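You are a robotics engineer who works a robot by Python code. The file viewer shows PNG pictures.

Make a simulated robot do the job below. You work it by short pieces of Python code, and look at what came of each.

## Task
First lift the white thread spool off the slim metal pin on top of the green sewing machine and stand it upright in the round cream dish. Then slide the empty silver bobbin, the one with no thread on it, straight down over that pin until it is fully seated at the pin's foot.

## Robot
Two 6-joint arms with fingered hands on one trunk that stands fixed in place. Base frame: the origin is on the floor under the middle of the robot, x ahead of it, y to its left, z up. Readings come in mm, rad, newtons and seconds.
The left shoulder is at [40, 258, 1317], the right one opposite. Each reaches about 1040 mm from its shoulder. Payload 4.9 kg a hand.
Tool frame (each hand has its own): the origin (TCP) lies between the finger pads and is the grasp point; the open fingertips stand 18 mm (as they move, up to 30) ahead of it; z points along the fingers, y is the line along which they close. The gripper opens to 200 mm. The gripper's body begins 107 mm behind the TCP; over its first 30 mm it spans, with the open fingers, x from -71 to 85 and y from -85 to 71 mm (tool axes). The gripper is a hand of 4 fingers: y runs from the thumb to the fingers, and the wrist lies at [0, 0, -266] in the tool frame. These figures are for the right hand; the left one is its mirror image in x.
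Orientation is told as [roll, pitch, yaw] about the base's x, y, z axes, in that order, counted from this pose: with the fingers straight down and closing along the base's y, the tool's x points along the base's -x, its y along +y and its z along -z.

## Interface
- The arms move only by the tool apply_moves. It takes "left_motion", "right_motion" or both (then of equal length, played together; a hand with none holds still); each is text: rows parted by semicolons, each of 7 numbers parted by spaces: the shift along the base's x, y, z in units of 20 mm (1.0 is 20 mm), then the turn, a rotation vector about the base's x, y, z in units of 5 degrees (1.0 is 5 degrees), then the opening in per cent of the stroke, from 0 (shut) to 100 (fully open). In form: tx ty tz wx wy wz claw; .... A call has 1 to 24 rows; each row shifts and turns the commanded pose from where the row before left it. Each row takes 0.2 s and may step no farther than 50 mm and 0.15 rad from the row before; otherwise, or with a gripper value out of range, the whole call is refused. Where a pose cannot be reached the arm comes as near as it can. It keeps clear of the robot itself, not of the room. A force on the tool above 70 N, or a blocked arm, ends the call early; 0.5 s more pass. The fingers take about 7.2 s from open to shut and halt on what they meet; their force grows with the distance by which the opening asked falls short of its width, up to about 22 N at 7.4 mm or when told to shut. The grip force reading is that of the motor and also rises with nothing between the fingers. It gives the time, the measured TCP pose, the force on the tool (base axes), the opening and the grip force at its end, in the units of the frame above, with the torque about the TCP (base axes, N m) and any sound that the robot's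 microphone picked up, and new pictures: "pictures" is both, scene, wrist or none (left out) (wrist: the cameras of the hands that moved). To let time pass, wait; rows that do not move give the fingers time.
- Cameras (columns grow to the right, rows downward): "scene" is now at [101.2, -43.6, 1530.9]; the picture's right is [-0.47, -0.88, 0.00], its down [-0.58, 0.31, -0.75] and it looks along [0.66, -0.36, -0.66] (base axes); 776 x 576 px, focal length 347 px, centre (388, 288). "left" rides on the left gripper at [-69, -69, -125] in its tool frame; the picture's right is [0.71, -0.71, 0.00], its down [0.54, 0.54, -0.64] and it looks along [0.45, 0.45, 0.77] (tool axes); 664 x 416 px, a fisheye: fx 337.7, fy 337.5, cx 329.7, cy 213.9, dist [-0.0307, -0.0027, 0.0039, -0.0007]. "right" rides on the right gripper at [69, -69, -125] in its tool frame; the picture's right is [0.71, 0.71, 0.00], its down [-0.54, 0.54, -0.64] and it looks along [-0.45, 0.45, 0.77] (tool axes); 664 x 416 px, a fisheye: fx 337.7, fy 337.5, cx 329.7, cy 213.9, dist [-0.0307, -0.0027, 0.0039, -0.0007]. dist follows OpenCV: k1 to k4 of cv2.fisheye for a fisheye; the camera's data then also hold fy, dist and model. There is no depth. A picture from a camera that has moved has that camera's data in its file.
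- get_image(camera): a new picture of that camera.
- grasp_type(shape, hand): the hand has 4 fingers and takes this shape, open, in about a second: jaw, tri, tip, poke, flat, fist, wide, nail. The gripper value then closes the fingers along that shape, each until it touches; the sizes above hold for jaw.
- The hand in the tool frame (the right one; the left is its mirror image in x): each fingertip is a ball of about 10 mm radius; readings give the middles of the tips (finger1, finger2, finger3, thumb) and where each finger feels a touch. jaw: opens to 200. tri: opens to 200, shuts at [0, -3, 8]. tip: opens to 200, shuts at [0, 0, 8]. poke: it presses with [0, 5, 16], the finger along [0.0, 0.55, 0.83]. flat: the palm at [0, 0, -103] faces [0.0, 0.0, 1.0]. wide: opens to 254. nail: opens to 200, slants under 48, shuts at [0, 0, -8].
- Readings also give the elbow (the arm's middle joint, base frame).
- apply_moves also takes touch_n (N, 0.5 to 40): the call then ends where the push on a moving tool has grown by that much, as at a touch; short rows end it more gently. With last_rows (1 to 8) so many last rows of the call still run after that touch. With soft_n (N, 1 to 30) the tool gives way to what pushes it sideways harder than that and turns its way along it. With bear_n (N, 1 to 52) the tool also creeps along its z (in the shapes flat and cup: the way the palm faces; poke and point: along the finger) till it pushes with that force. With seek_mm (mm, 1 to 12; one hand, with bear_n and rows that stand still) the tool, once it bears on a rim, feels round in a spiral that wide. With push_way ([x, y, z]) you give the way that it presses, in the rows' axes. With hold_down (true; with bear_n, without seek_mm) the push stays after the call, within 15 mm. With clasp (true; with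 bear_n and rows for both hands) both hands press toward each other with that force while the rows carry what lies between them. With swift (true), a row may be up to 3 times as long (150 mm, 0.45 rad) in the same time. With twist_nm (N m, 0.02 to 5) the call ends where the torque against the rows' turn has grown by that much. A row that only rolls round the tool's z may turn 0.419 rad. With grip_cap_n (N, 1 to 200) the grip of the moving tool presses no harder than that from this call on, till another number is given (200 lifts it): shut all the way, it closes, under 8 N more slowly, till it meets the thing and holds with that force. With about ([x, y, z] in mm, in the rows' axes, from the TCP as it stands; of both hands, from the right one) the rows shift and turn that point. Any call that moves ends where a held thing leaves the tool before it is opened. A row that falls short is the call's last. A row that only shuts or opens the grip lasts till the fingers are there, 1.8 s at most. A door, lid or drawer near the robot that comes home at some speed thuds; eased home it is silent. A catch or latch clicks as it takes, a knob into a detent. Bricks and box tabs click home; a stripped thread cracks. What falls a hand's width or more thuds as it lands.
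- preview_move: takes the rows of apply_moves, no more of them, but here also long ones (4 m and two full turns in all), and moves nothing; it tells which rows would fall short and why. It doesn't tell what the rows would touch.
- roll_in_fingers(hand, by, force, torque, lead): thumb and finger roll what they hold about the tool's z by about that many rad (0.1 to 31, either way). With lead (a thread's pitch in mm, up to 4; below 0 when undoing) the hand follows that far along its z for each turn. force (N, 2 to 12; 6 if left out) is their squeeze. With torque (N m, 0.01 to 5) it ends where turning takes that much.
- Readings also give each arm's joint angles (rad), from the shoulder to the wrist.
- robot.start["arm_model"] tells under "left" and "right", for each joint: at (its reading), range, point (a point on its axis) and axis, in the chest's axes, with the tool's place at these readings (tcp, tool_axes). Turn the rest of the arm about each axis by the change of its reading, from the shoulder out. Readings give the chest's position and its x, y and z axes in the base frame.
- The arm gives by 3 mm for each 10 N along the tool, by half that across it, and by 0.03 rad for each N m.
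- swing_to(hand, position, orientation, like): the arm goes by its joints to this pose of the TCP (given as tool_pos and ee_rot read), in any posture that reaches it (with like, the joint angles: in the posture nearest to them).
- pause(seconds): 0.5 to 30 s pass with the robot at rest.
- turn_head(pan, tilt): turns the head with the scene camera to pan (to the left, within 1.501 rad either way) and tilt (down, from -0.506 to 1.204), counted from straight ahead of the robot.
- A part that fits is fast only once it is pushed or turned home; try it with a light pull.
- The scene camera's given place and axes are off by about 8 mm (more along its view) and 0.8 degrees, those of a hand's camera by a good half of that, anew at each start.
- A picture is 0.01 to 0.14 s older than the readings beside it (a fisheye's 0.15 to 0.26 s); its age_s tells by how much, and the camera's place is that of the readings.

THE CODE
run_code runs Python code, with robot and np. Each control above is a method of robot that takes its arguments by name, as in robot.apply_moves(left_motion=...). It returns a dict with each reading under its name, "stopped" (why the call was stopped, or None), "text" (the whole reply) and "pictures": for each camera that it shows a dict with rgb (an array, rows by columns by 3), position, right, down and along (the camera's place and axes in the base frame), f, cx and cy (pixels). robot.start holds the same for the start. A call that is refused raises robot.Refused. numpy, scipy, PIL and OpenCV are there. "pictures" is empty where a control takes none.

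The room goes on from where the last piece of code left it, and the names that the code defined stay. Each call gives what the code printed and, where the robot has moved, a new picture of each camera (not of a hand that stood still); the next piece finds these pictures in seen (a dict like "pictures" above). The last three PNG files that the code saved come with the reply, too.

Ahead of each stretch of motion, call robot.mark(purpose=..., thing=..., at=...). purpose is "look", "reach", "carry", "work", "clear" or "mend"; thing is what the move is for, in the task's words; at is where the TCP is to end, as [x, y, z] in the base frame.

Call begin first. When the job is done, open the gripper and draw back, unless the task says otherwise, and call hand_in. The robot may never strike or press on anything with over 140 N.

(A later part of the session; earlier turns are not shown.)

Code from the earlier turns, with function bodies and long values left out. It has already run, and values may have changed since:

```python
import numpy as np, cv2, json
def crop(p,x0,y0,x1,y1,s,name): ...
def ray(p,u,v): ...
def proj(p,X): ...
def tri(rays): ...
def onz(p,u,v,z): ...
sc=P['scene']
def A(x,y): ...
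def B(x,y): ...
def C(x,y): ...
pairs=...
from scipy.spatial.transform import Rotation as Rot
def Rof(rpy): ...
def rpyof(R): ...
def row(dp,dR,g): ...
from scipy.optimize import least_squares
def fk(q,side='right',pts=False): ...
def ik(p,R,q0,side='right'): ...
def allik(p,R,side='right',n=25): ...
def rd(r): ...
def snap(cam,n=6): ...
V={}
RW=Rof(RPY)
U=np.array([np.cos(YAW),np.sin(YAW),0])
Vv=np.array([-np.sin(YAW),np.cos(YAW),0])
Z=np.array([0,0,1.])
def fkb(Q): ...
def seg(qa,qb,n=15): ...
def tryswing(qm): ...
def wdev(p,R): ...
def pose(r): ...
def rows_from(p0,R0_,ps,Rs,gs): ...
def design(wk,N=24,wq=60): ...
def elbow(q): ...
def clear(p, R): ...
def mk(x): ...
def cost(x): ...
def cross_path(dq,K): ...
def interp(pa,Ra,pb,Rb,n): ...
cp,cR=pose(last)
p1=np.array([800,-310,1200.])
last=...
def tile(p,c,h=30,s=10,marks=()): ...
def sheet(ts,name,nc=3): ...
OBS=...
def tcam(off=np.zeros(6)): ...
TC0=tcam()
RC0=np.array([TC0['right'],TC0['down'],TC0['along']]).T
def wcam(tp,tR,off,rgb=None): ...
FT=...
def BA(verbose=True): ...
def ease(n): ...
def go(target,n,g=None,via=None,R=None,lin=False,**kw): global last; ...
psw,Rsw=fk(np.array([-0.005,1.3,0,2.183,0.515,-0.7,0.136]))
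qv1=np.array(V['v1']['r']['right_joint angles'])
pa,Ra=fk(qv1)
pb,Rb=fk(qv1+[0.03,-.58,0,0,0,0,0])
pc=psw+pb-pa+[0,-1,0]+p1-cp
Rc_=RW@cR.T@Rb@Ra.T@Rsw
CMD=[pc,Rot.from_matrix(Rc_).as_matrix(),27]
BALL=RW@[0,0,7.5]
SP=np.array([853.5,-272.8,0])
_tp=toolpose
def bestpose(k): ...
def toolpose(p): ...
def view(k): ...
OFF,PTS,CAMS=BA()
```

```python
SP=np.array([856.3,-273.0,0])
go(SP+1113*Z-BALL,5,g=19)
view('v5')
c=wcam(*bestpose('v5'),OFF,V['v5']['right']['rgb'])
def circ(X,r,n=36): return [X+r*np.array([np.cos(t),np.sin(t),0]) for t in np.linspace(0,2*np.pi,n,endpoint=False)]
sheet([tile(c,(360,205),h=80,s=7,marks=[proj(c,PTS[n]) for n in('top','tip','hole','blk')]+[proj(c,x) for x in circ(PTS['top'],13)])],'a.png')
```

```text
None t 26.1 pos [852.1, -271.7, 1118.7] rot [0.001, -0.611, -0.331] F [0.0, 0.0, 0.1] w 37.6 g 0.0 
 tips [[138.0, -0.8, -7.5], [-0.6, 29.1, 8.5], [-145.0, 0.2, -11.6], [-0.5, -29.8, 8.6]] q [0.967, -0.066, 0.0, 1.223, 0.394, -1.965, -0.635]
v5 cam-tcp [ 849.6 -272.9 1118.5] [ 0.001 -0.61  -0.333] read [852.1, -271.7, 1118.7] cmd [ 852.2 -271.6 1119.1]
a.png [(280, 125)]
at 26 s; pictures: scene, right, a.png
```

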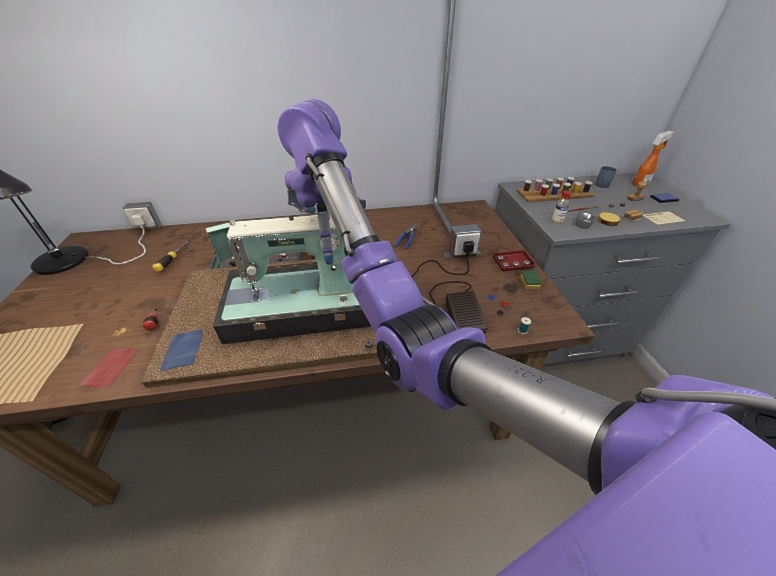

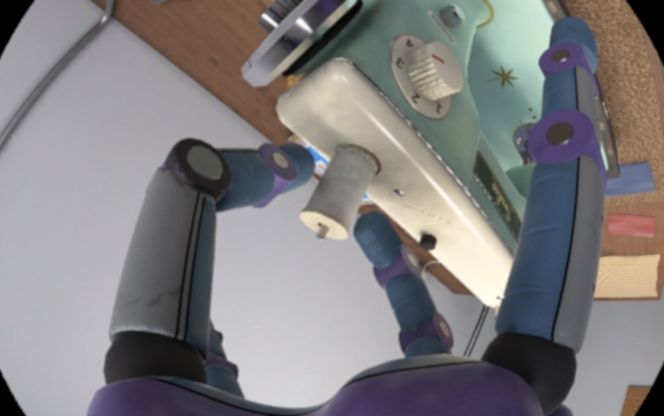

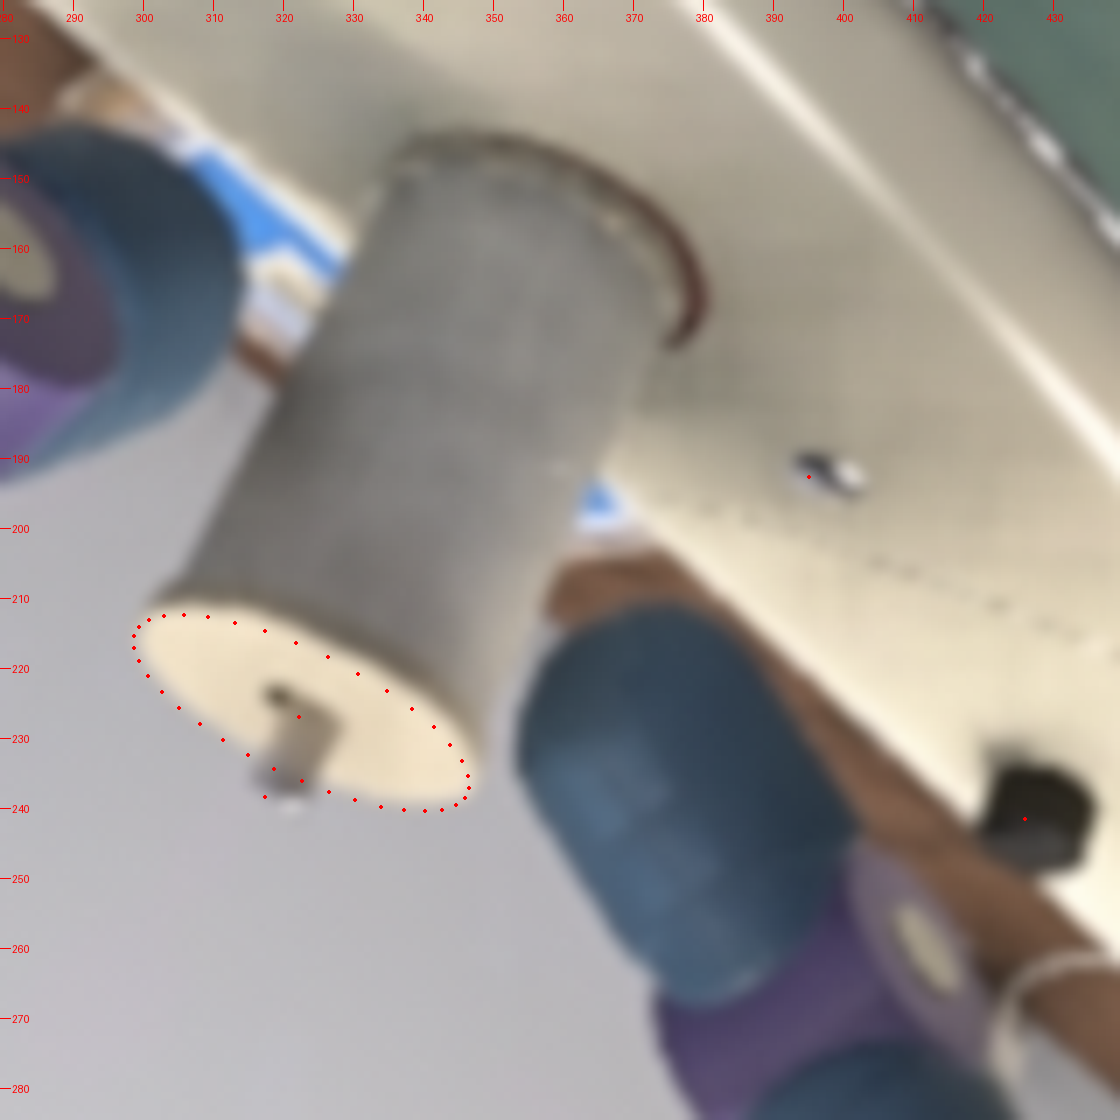

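```python
def bestpose(k):
    p2,R2=pose(V[k]['r']); ps=[p2];Rs=[R2]
    if 'cmd' in V[k]: ps+=[V[k]['cmd'][0]];Rs+=[V[k]['cmd'][1]]
    return np.mean(ps,0),Rot.from_matrix(np.array(Rs)).mean().as_matrix()
for k in ('start','v0','v1','v2','v3','v4','v5'):
    a=_tp(V[k]['right']); b=pose(V[k]['r']); print(k,a[0]-b[0],b[1].T@(a[0]-b[0]))
OBS['top']['v5']=(323,225.8); OBS['tip']['v5']=(319.6,238.3); OBS['hole']['v5']=(398.3,192.2); OBS['blk']['v5']=(427.7,241.7); OBS['star']['v5']=(505,76.5)
OBS['blueA']['v5']=(308.8,145.5)
FT+=[([0,-29.2,8],(292.5,164)),([0,29.2,8],(372,229.5))]
OFF,PTS,CAMS=BA()
```

```text
start [-0.564 -1.431 -0.908] [-0.052 -1.537  0.908]
v0 [-0.014 -0.575  0.042] [-0.317 -0.479 -0.058]
v1 [-1.155  0.062  0.77 ] [-0.402  0.41  -1.265]
v2 [-1.705 -0.271 -1.635] [ 0.677 -1.698 -1.52 ]
v3 [-2.249  0.286 -2.041] [ 2.987 -0.458  0.413]
v4 [-1.285 -1.54  -0.161] [ 0.678 -1.874 -0.28 ]
v5 [-2.508 -1.209 -0.23 ] [ 1.753 -1.958 -0.948]
off [ 1.835 -6.042 -4.832  0.008  0.008 -0.002] sd [0.56  0.457 0.67  0.002 0.003 0.002] cost 48.02916842370847
top [ 856.7 -272.7 1128.7] [1.2 0.6 0.6] {'start': [-0.1, -0.1], 'v0': [-0.2, -0.2], 'v1': [-0.7, -0.0], 'v2': [-0.0, 0.4], 'v3': [-0.3, -0.7], 'v4': [0.1, -0.0], 'v5': [0.6, 0.5]}
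tip [ 856.4 -272.  1135.2] [1.3 0.6 0.6] {'v0': [0.3, 0.6], 'v1': [0.0, 0.1], 'v2': [0.2, -0.6], 'v3': [-0.2, -0.1], 'v5': [-0.2, -0.1]}
hole [ 863.5 -241.2 1085.6] [1.4 0.8 1. ] {'start': [0.3, 0.2], 'v0': [0.2, 0.2], 'v1': [0.2, -0.5], 'v3': [0.4, -0.3], 'v4': [0.3, 0.1], 'v5': [-1.0, 0.1]}
blk [ 889.3 -197.7 1089.6] [1.7 1.2 1.1] {'start': [-0.1, -0.1], 'v0': [0.1, 0.3], 'v1': [-0.1, -0.2], 'v3': [0.1, 0.1], 'v4': [0.1, 0.1], 'v5': [-0.1, -0.2]}
star [ 884.4 -159.7  864.3] [3.6 2.7 6. ] {'start': [-0.1, -0.2], 'v3': [0.5, 1.3], 'v4': [-0.4, -0.3], 'v5': [-0.0, -0.3]}
knob [ 820.9 -261.9  952.6] [2.9 1.6 4.5] {'start': [-0.2, 0.1], 'v3': [0.1, -0.0]}
blueA [1250.9 -294.8  857.4] [19.9  1.8 12.9] {'v3': [0.3, 1.4], 'v4': [-2.2, -0.4], 'v5': [0.7, -0.4]}
blueB [1354.  -310.9  824.1] [34.1  2.  20.9] {'v3': [-0.1, 0.5], 'v4': [0.1, -0.4]}
[[-1.1, -1.2], [1.4, 1.9], [-1.2, 0.0], [-0.5, -1.6], [-1.1, -1.0], [2.6, 2.4], [-0.1, 0.2], [0.2, -0.5]]
{'start': [0.0, -0.0, -0.0], 'v0': [-0.2, 1.0, 1.4], 'v1': [0.4, -1.2, -0.4], 'v2': [-0.0, 0.2, -0.2], 'v3': [-0.3, 0.6, -0.2], 'v4': [-0.4, -0.3, -0.4], 'v5': [0.5, -0.3, 0.2]}
at 26 s; pictures: none, as the robot has not moved
```

```python
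OBS['blueA'].pop('v5')
go(CMD[0],7,g=0,grip_cap_n=8)
print(last['text'][last['text'].find('right_tool'):])
view('v6')
sheet([tile(V['v6']['right'],(360,205),h=80,s=7)],'a.png')
```

```text
None t 28.8 pos [852.2, -271.5, 1118.8] rot [0.0, -0.611, -0.333] F [0.4, 0.3, 0.1] w 20.8 g 7.7 
 tips [[115.9, -0.3, 5.9], [0.6, 19.1, 8.4], [-118.0, -0.2, 4.9], [0.2, -20.1, 7.8]] q [0.967, -0.066, 0.0, 1.223, 0.394, -1.965, -0.635]
right_tool_pos: [852.2, -271.5, 1118.8]
right_ee_rot: [0.0, -0.611, -0.333]
right_contact_force: [0.4, 0.3, 0.1]
right_mean force: [0.18, 0.13, 0.14]
right_torque: [0.01, 0.0, -0.02]
right_width: 20.8
right_grasp_force: 7.7
right_shape: tip
right_fingertips: [[115.9, -0.3, 5.9], [0.6, 19.1, 8.4], [-118.0, -0.2, 4.9], [0.2, -20.1, 7.8]]
right_touch: [-, [0.7, 12.0, 6.7], -, [0.6, -12.3, 7.0]]
right_joint angles: [0.967, -0.066, 0.0, 1.223, 0.394, -1.965, -0.635]
right_elbow: [364.1, -233.4, 1129.6]
right joints allow a turn about the tool's z of: [3.491, -2.269]
chest position: [1.6, 0.3, 1316.0]
chest axes: [[1.0, 0.0, 0.0], [0.0, 1.0, 0.0], [0.0, 0.0, 1.0]]
head pan, tilt: [-0.492, 0.716]
v6 cam-tcp [ 849.7 -272.7 1118.6] [ 0.001 -0.611 -0.333] read [852.2, -271.5, 1118.8] cmd [ 852.2 -271.6 1119.1]
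a.png [(280, 125)]
at 29 s; pictures: scene, right, a.png
```

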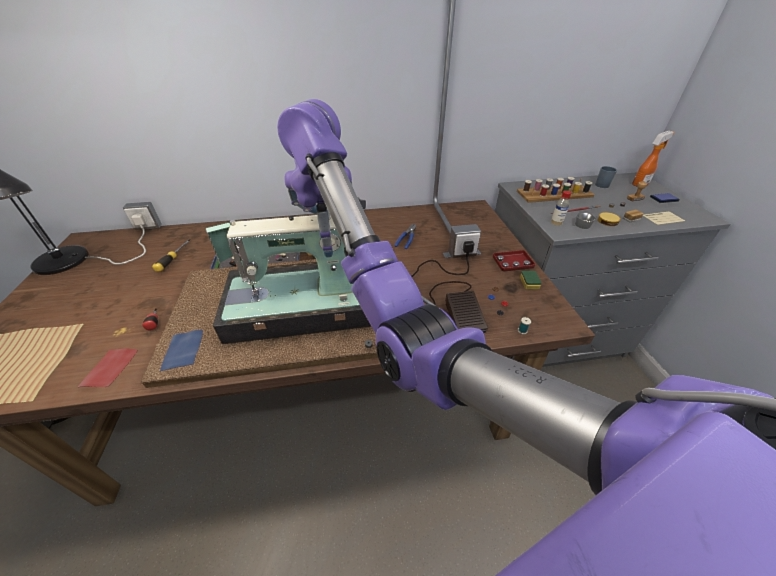

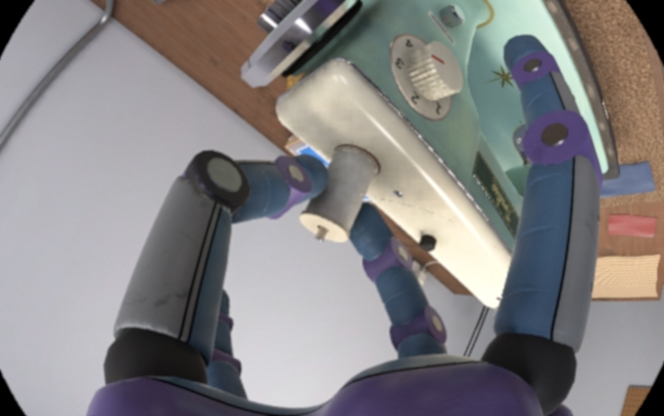

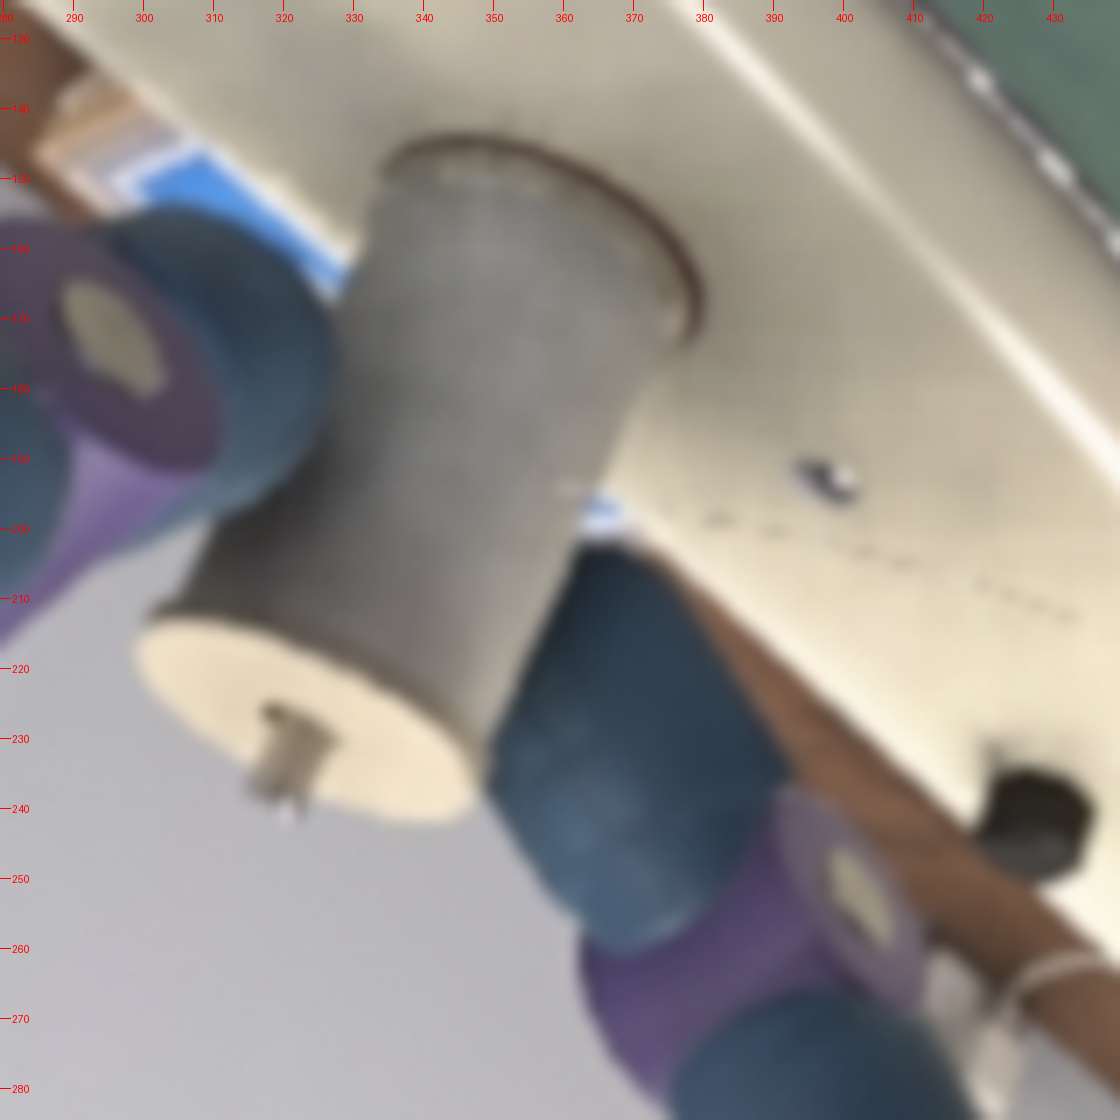

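```python
GRIP_SPOOL=CMD[0].copy()
robot.mark(purpose='carry',thing='white thread spool',at=[603,-460,820])
go(CMD[0]+64*Z,12)
view('v7')
c=wcam(*bestpose('v7'),OFF,V['v7']['right']['rgb'])
sheet([tile(c,(370,160),h=90,s=6,marks=[proj(c,PTS[n]) for n in('tip','hole','blk')])],'a.png')
```

```text
None t 31.6 pos [851.2, -272.1, 1182.0] rot [0.0, -0.611, -0.333] F [0.7, 0.0, 0.5] w 20.3 g 8.2 
 tips [[115.9, -0.3, 5.9], [0.6, 19.1, 8.4], [-117.0, -0.4, 5.6], [-0.1, -19.6, 7.9]] q [1.075, -0.065, 0.0, 1.199, 0.463, -2.086, -0.585]
v7 cam-tcp [ 851.  -273.3 1183.7] [ 0.002 -0.612 -0.333] read [851.2, -272.1, 1182.0] cmd [ 852.2 -271.6 1183.1]
a.png [(280, 70)]
at 32 s; pictures: scene, right, a.png
```

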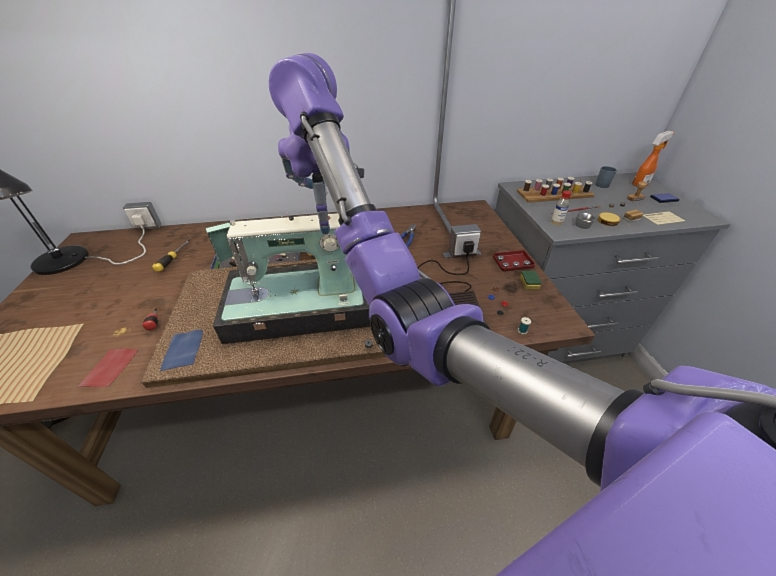

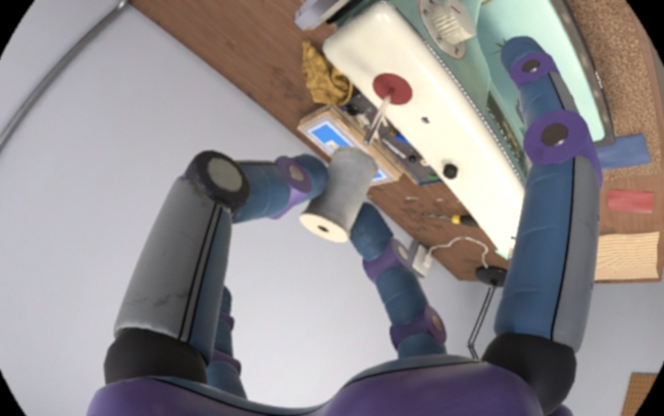

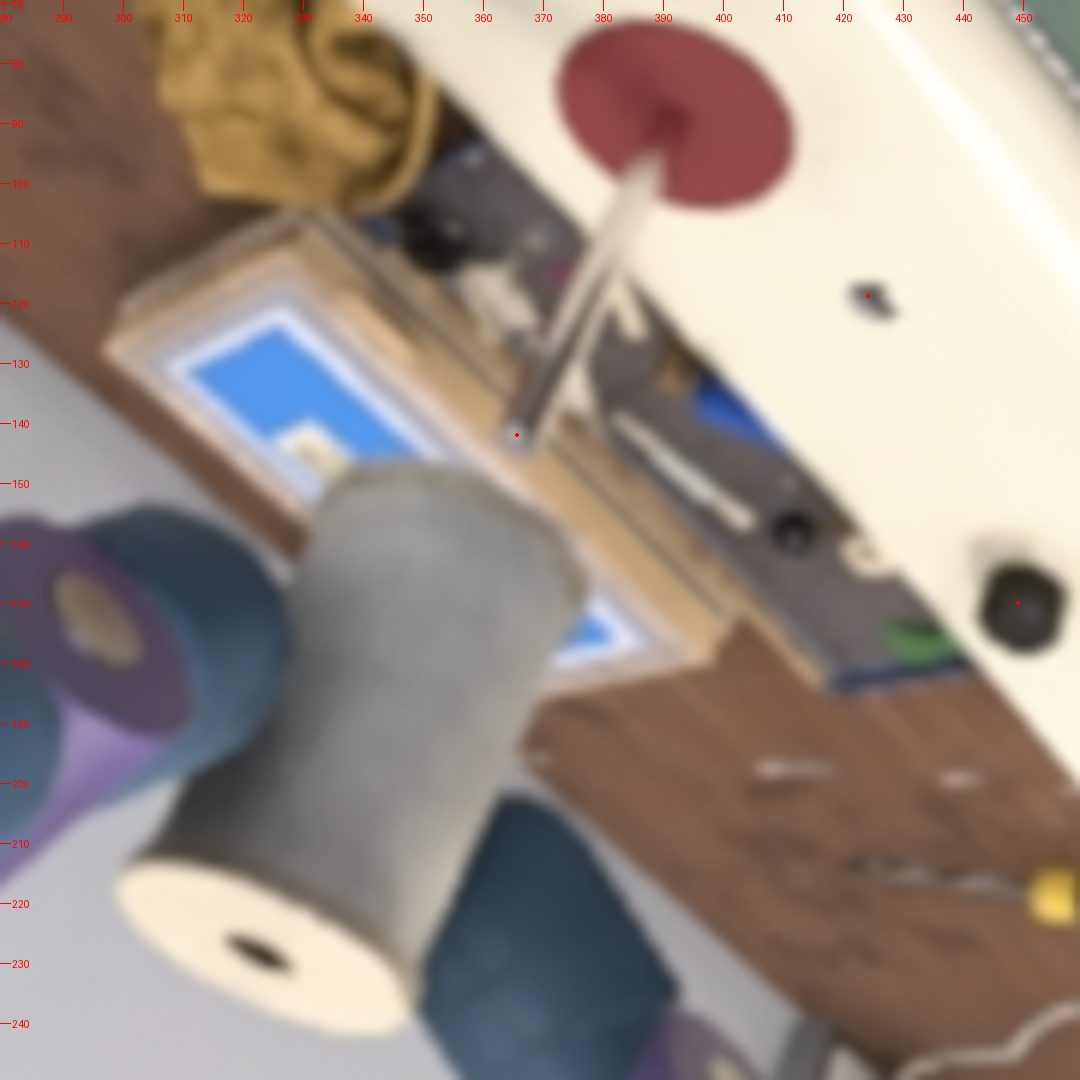

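```python
OBS['tip']['v7']=(365.7,142.3); OBS['hole']['v7']=(425,119.6); OBS['blk']['v7']=(449.8,170.8); OBS['blueA']['v7']=(325.8,123.3); OBS['blueB']['v7']=(310.3,131.5)
OFF,PTS,CAMS=BA(False)
print({k:v.round(1) for k,v in PTS.items()})
pairs['baseFRtop']=(A(955,632),C(556,512)); pairs['baseFRbot']=(A(955,722),C(548,464)); pairs['bedknob']=(A(767,587),C(609,619)); pairs['knob']=(A(718,438),C(610,724))
def scam(x,base=None):
    base=base or sc; R=Rot.from_rotvec(x[3:]).as_matrix(); d=dict(base); d.update(position=base['position']+x[:3],right=R@base['right'],down=R@base['down'],along=R@base['along']); return d
def f(x):
    c=scam(x); r=[x[:3]/8,x[3:]/.014]
    for n,k in (('top','spooltop'),('hole','hole'),('blk','blk'),('star','star'),('knob','knob')): r.append((proj(c,PTS[n])-pairs[k][0])/(.5 if n in('top','hole','blk') else 1.5))
    for k,(a,b) in pairs.items():
        o1,d1=ray(c,*a);o2,d2=ray(CAMS['start'],*b); n=np.cross(d1,d2); r.append([(o1-o2)@n/np.linalg.norm(n)/1.5])
    zs=[tri([ray(c,*pairs[k][0]),ray(CAMS['start'],*pairs[k][1])])[0][2] for k in('red','blue','black')]
    return np.concatenate(r)
o=least_squares(f,np.zeros(6),x_scale=[1,1,1,.001,.001,.001]); SOFF=o.x; SC=scam(SOFF); print(o.x,o.cost)
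for k,(a,b) in pairs.items():
    X,e=tri([ray(SC,*a),ray(CAMS['start'],*b)]); print(k,X,e,'u,v',round(X@U),round(X@Vv))
```

```text
{'top': array([ 856.7, -272.6, 1128.8]), 'tip': array([ 856.2, -272.1, 1135.4]), 'hole': array([ 863.7, -240.9, 1085.5]), 'blk': array([ 889.4, -197.4, 1089.6]), 'star': array([ 884.5, -159.4,  864.4]), 'knob': array([ 820.6, -262. ,  953. ]), 'blueA': array([1360.9, -288.3,  780.8]), 'blueB': array([1396. , -309.8,  798.6])}
[ 7.109 -7.272 -9.674  0.005  0.001 -0.   ] 6.00037215250471
spooltop [ 855.3 -272.1 1128.7] [0.3, 0.3] u,v 897 20
bobbin [ 665.2 -287.5  799.9] [0.4, 0.4] u,v 722 -56
dish [ 607.6 -464.   790.9] [0.0, 0.0] u,v 725 -242
teal [ 523.2 -713.2  804.1] [0.0, 0.0] u,v 726 -505
red [ 633.2 -746.2  763.6] [0.3, 0.3] u,v 841 -501
blue [ 678.9 -731.7  760.6] [0.2, 0.2] u,v 879 -472
black [ 610.7 -708.   760.5] [0.1, 0.1] u,v 807 -472
matcorner [ 605.4 -391.4  785.2] [1.1, 1.1] u,v 700 -174
star [ 882.7 -160.6  867.3] [0.1, 0.1] u,v 887 134
blk [ 889.2 -197.  1089.6] [0.1, 0.1] u,v 905 102
hole [ 864.8 -241.1 1083.8] [0.1, 0.1] u,v 896 52
baseFRtop [ 712.7 -349.6  866.9] [0.2, 0.2] u,v 788 -100
baseFRbot [ 716.6 -349.9  792.3] [0.5, 0.5] u,v 791 -99
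bedknob [ 785.4 -271.6  874.3] [0.7, 0.7] u,v 831 -2
knob [ 815.7 -264.6  959.5] [0.9, 0.9] u,v 857 14
at 32 s; pictures: none, as the robot has not moved
```

```python
DISH=np.array([607.6,-464,0])
print(onz(SC,593,335,760)@U,onz(SC,0,413,760)@U,onz(SC,*B(300,935),760)@U)
robot.mark(purpose='carry',thing='white thread spool',at=(DISH+792*Z-BALL).tolist())
go(DISH+850*Z-BALL,22,via=[[740,-330,1200],DISH+1050*Z-BALL])
view('v8')
c=wcam(*bestpose('v8'),OFF,V['v8']['right']['rgb'])
sheet([tile(c,(380,120),h=120,s=4,marks=[proj(c,x) for x in circ(DISH+791*Z,50)])],'a.png')
```

```text
676.5434085276747 685.9814898120632 674.4031402682072
None t 36.5 pos [604.2, -463.9, 855.0] rot [0.0, -0.611, -0.333] F [-0.4, -1.4, -0.5] w 20.3 g 7.8 
 tips [[115.9, -0.3, 5.9], [0.6, 19.1, 8.4], [-117.0, -0.4, 5.6], [-0.1, -19.6, 7.9]] q [-0.012, 0.579, 0.0, 1.873, 0.747, -1.511, -0.621]
v8 cam-tcp [ 602.1 -464.9  853.8] [ 0.004 -0.61  -0.334] read [604.2, -463.9, 855.0] cmd [ 603.5 -462.6  856.1]
a.png [(260, 0)]
at 37 s; pictures: scene, right, a.png
```

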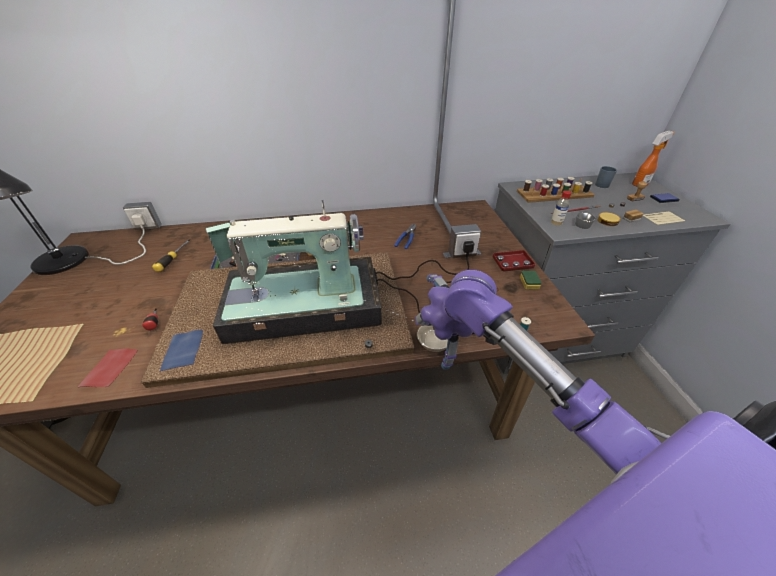

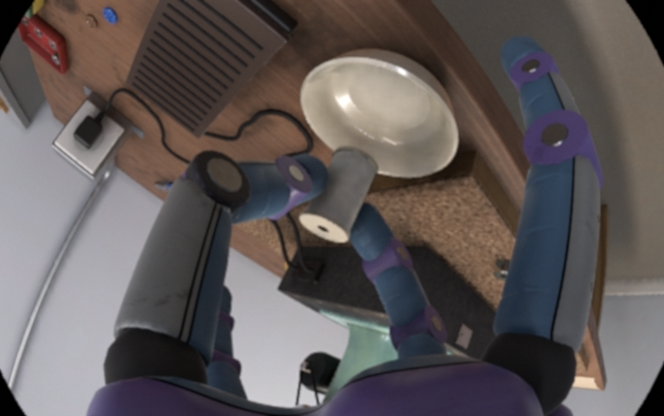

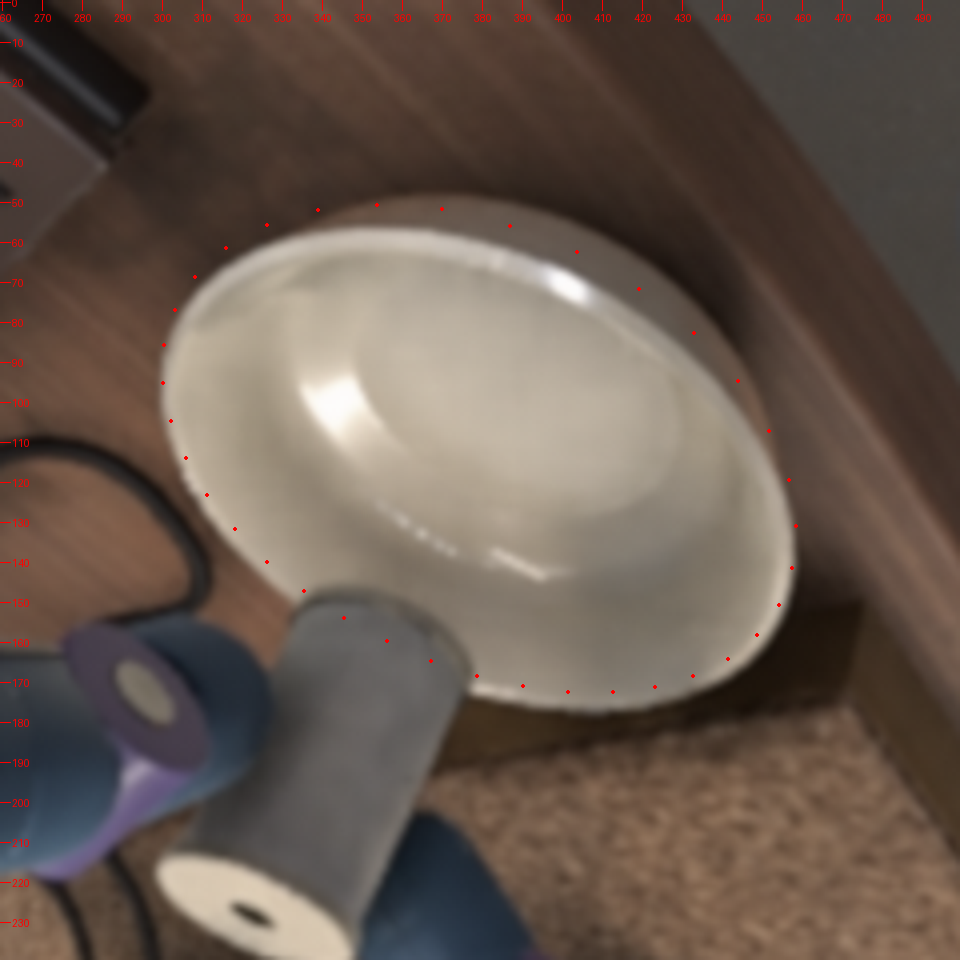

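```python
print([ (z,proj(c,DISH+z*Z).round()) for z in (760,765,770,775)])
def down(steps,**kw):
    global last
    mo=';'.join(row([0,0,-s],np.eye(3),CMD[2]) for s in steps)
    r=robot.apply_moves(right_motion=mo,**kw); rd(r); last=r
    if r['stopped']: CMD[0]=np.array([CMD[0][0],CMD[0][1],r['right_tool_pos'][2]])
    else: CMD[0]=CMD[0]-Z*sum(steps)
    return r
go(DISH+804*Z-BALL+[0,1,0],6)
r=down([1.5]*3+[1]*16,touch_n=2.0)
view('v9')
sheet([tile(V['v9']['right'],(350,170),h=100,s=5),tile(V['v8']['right'],(502,268),h=20,s=25)],'a.png')
```

```text
[(760, array([391.,  88.])), (765, array([389.,  93.])), (770, array([387.,  98.])), (775, array([384., 103.]))]
None t 38.3 pos [603.6, -460.4, 808.7] rot [0.003, -0.611, -0.332] F [-0.5, -0.3, 0.0] w 20.3 g 8.2 
 tips [[115.9, -0.3, 5.9], [0.6, 19.1, 8.4], [-117.0, -0.4, 5.6], [-0.1, -19.6, 7.9]] q [-0.03, 0.504, 0.0, 1.794, 0.644, -1.4, -0.7]
stopped in row 13 (right hand): the force on the tool changed by as much as was asked; the commanded pose now lies on the row's line, as far along as the tool got t 41.4 pos [602.7, -461.4, 799.2] rot [0.003, -0.611, -0.332] F [-0.6, -0.6, 2.2] w 20.6 g 7.6 
 tips [[115.9, -0.3, 5.9], [0.6, 19.1, 8.4], [-117.0, -0.4, 5.6], [-0.1, -19.6, 7.9]] q [-0.037, 0.496, 0.0, 1.777, 0.625, -1.372, -0.716]
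v9 cam-tcp [ 601.5 -462.   798.4] [ 0.002 -0.613 -0.332] read [602.7, -461.4, 799.2] cmd [ 603.5 -461.6  799.2]
a.png [(250, 70), (482, 248)]
at 41 s; pictures: scene, right, a.png
```

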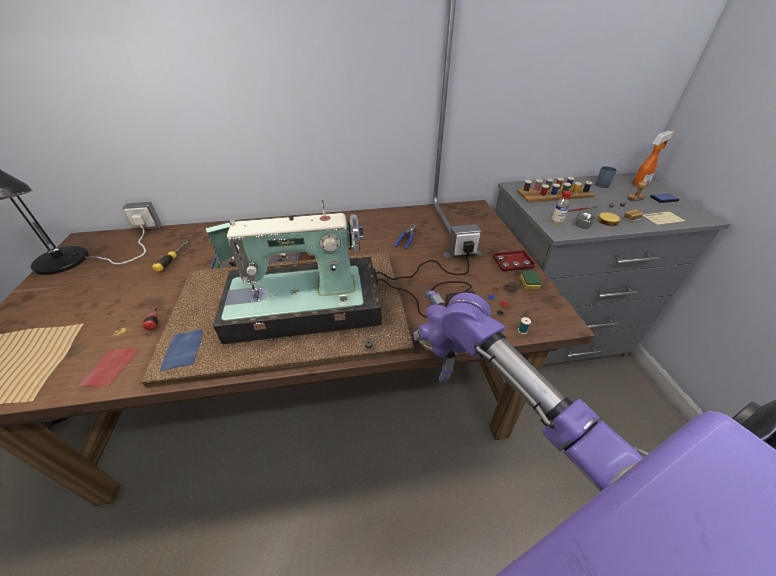

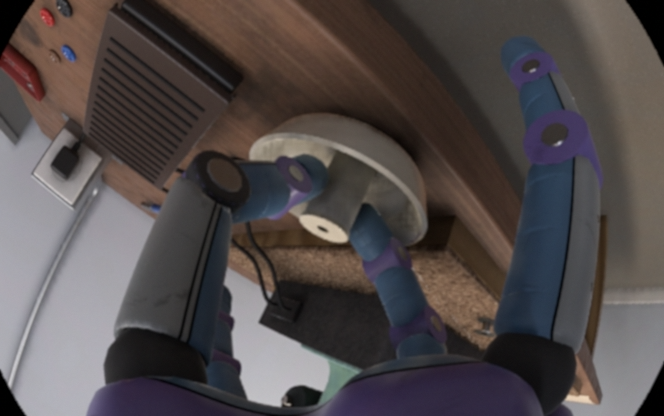

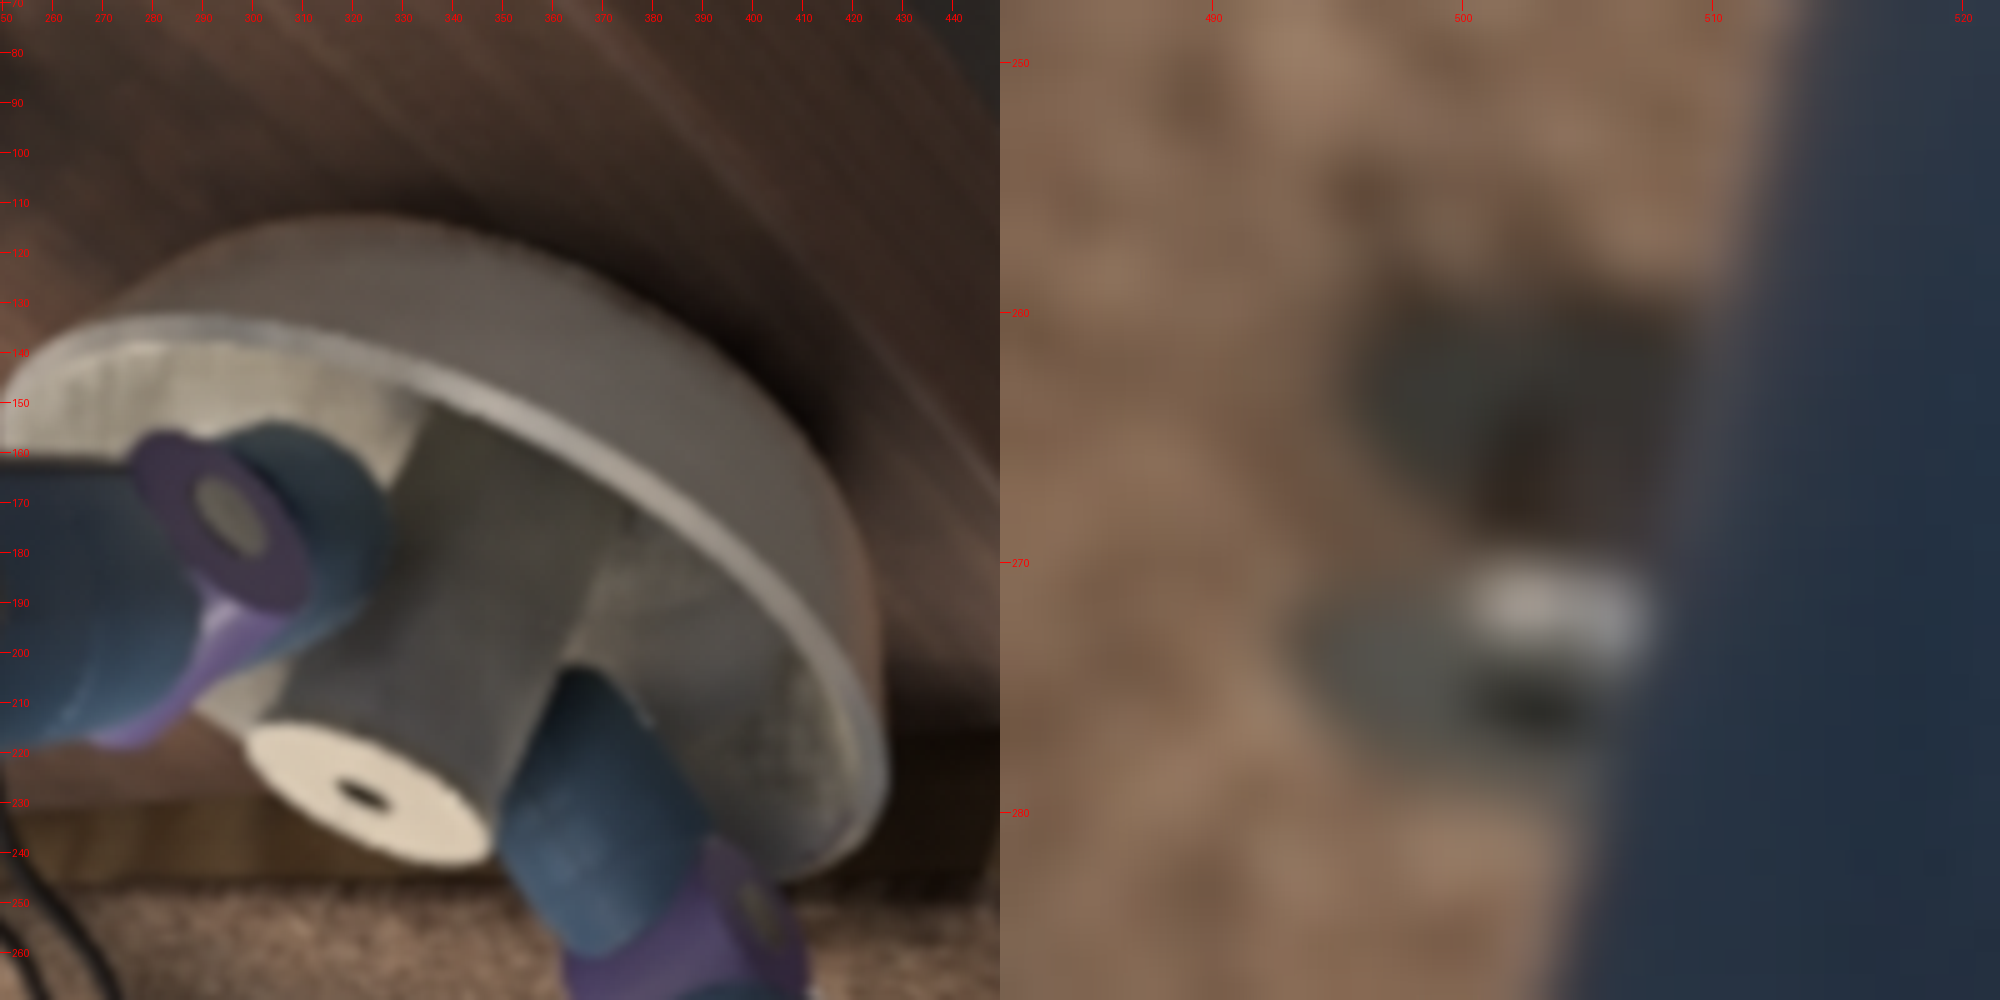

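```python
robot.mark(purpose='clear',thing='white thread spool',at=(CMD[0]+50*Z).tolist())
go(CMD[0],3,g=19)
view('v10')
crop(V['v9']['right'],240,200,620,416,5,'a.png')
crop(V['v8']['right'],240,130,620,416,5,'b.png')
sheet([tile(V['v9']['right'],(486,326),h=20,s=20)],'c.png')
```

```text
None t 43.1 pos [602.8, -461.5, 799.3] rot [0.003, -0.61, -0.335] F [0.0, -0.7, 1.5] w 38.8 g 0.1 
 tips [[143.1, -0.1, -10.1], [0.6, 28.9, 8.2], [-144.3, 0.3, -12.2], [-0.1, -28.9, 8.4]] q [-0.037, 0.496, 0.0, 1.777, 0.627, -1.372, -0.716]
v10 cam-tcp [ 601.6 -462.   798.5] [ 0.003 -0.613 -0.333] read [602.8, -461.5, 799.3] cmd [ 603.5 -461.6  799.2]
c.png [(466, 306)]
at 43 s; pictures: scene, right, a.png, b.png, c.png
```

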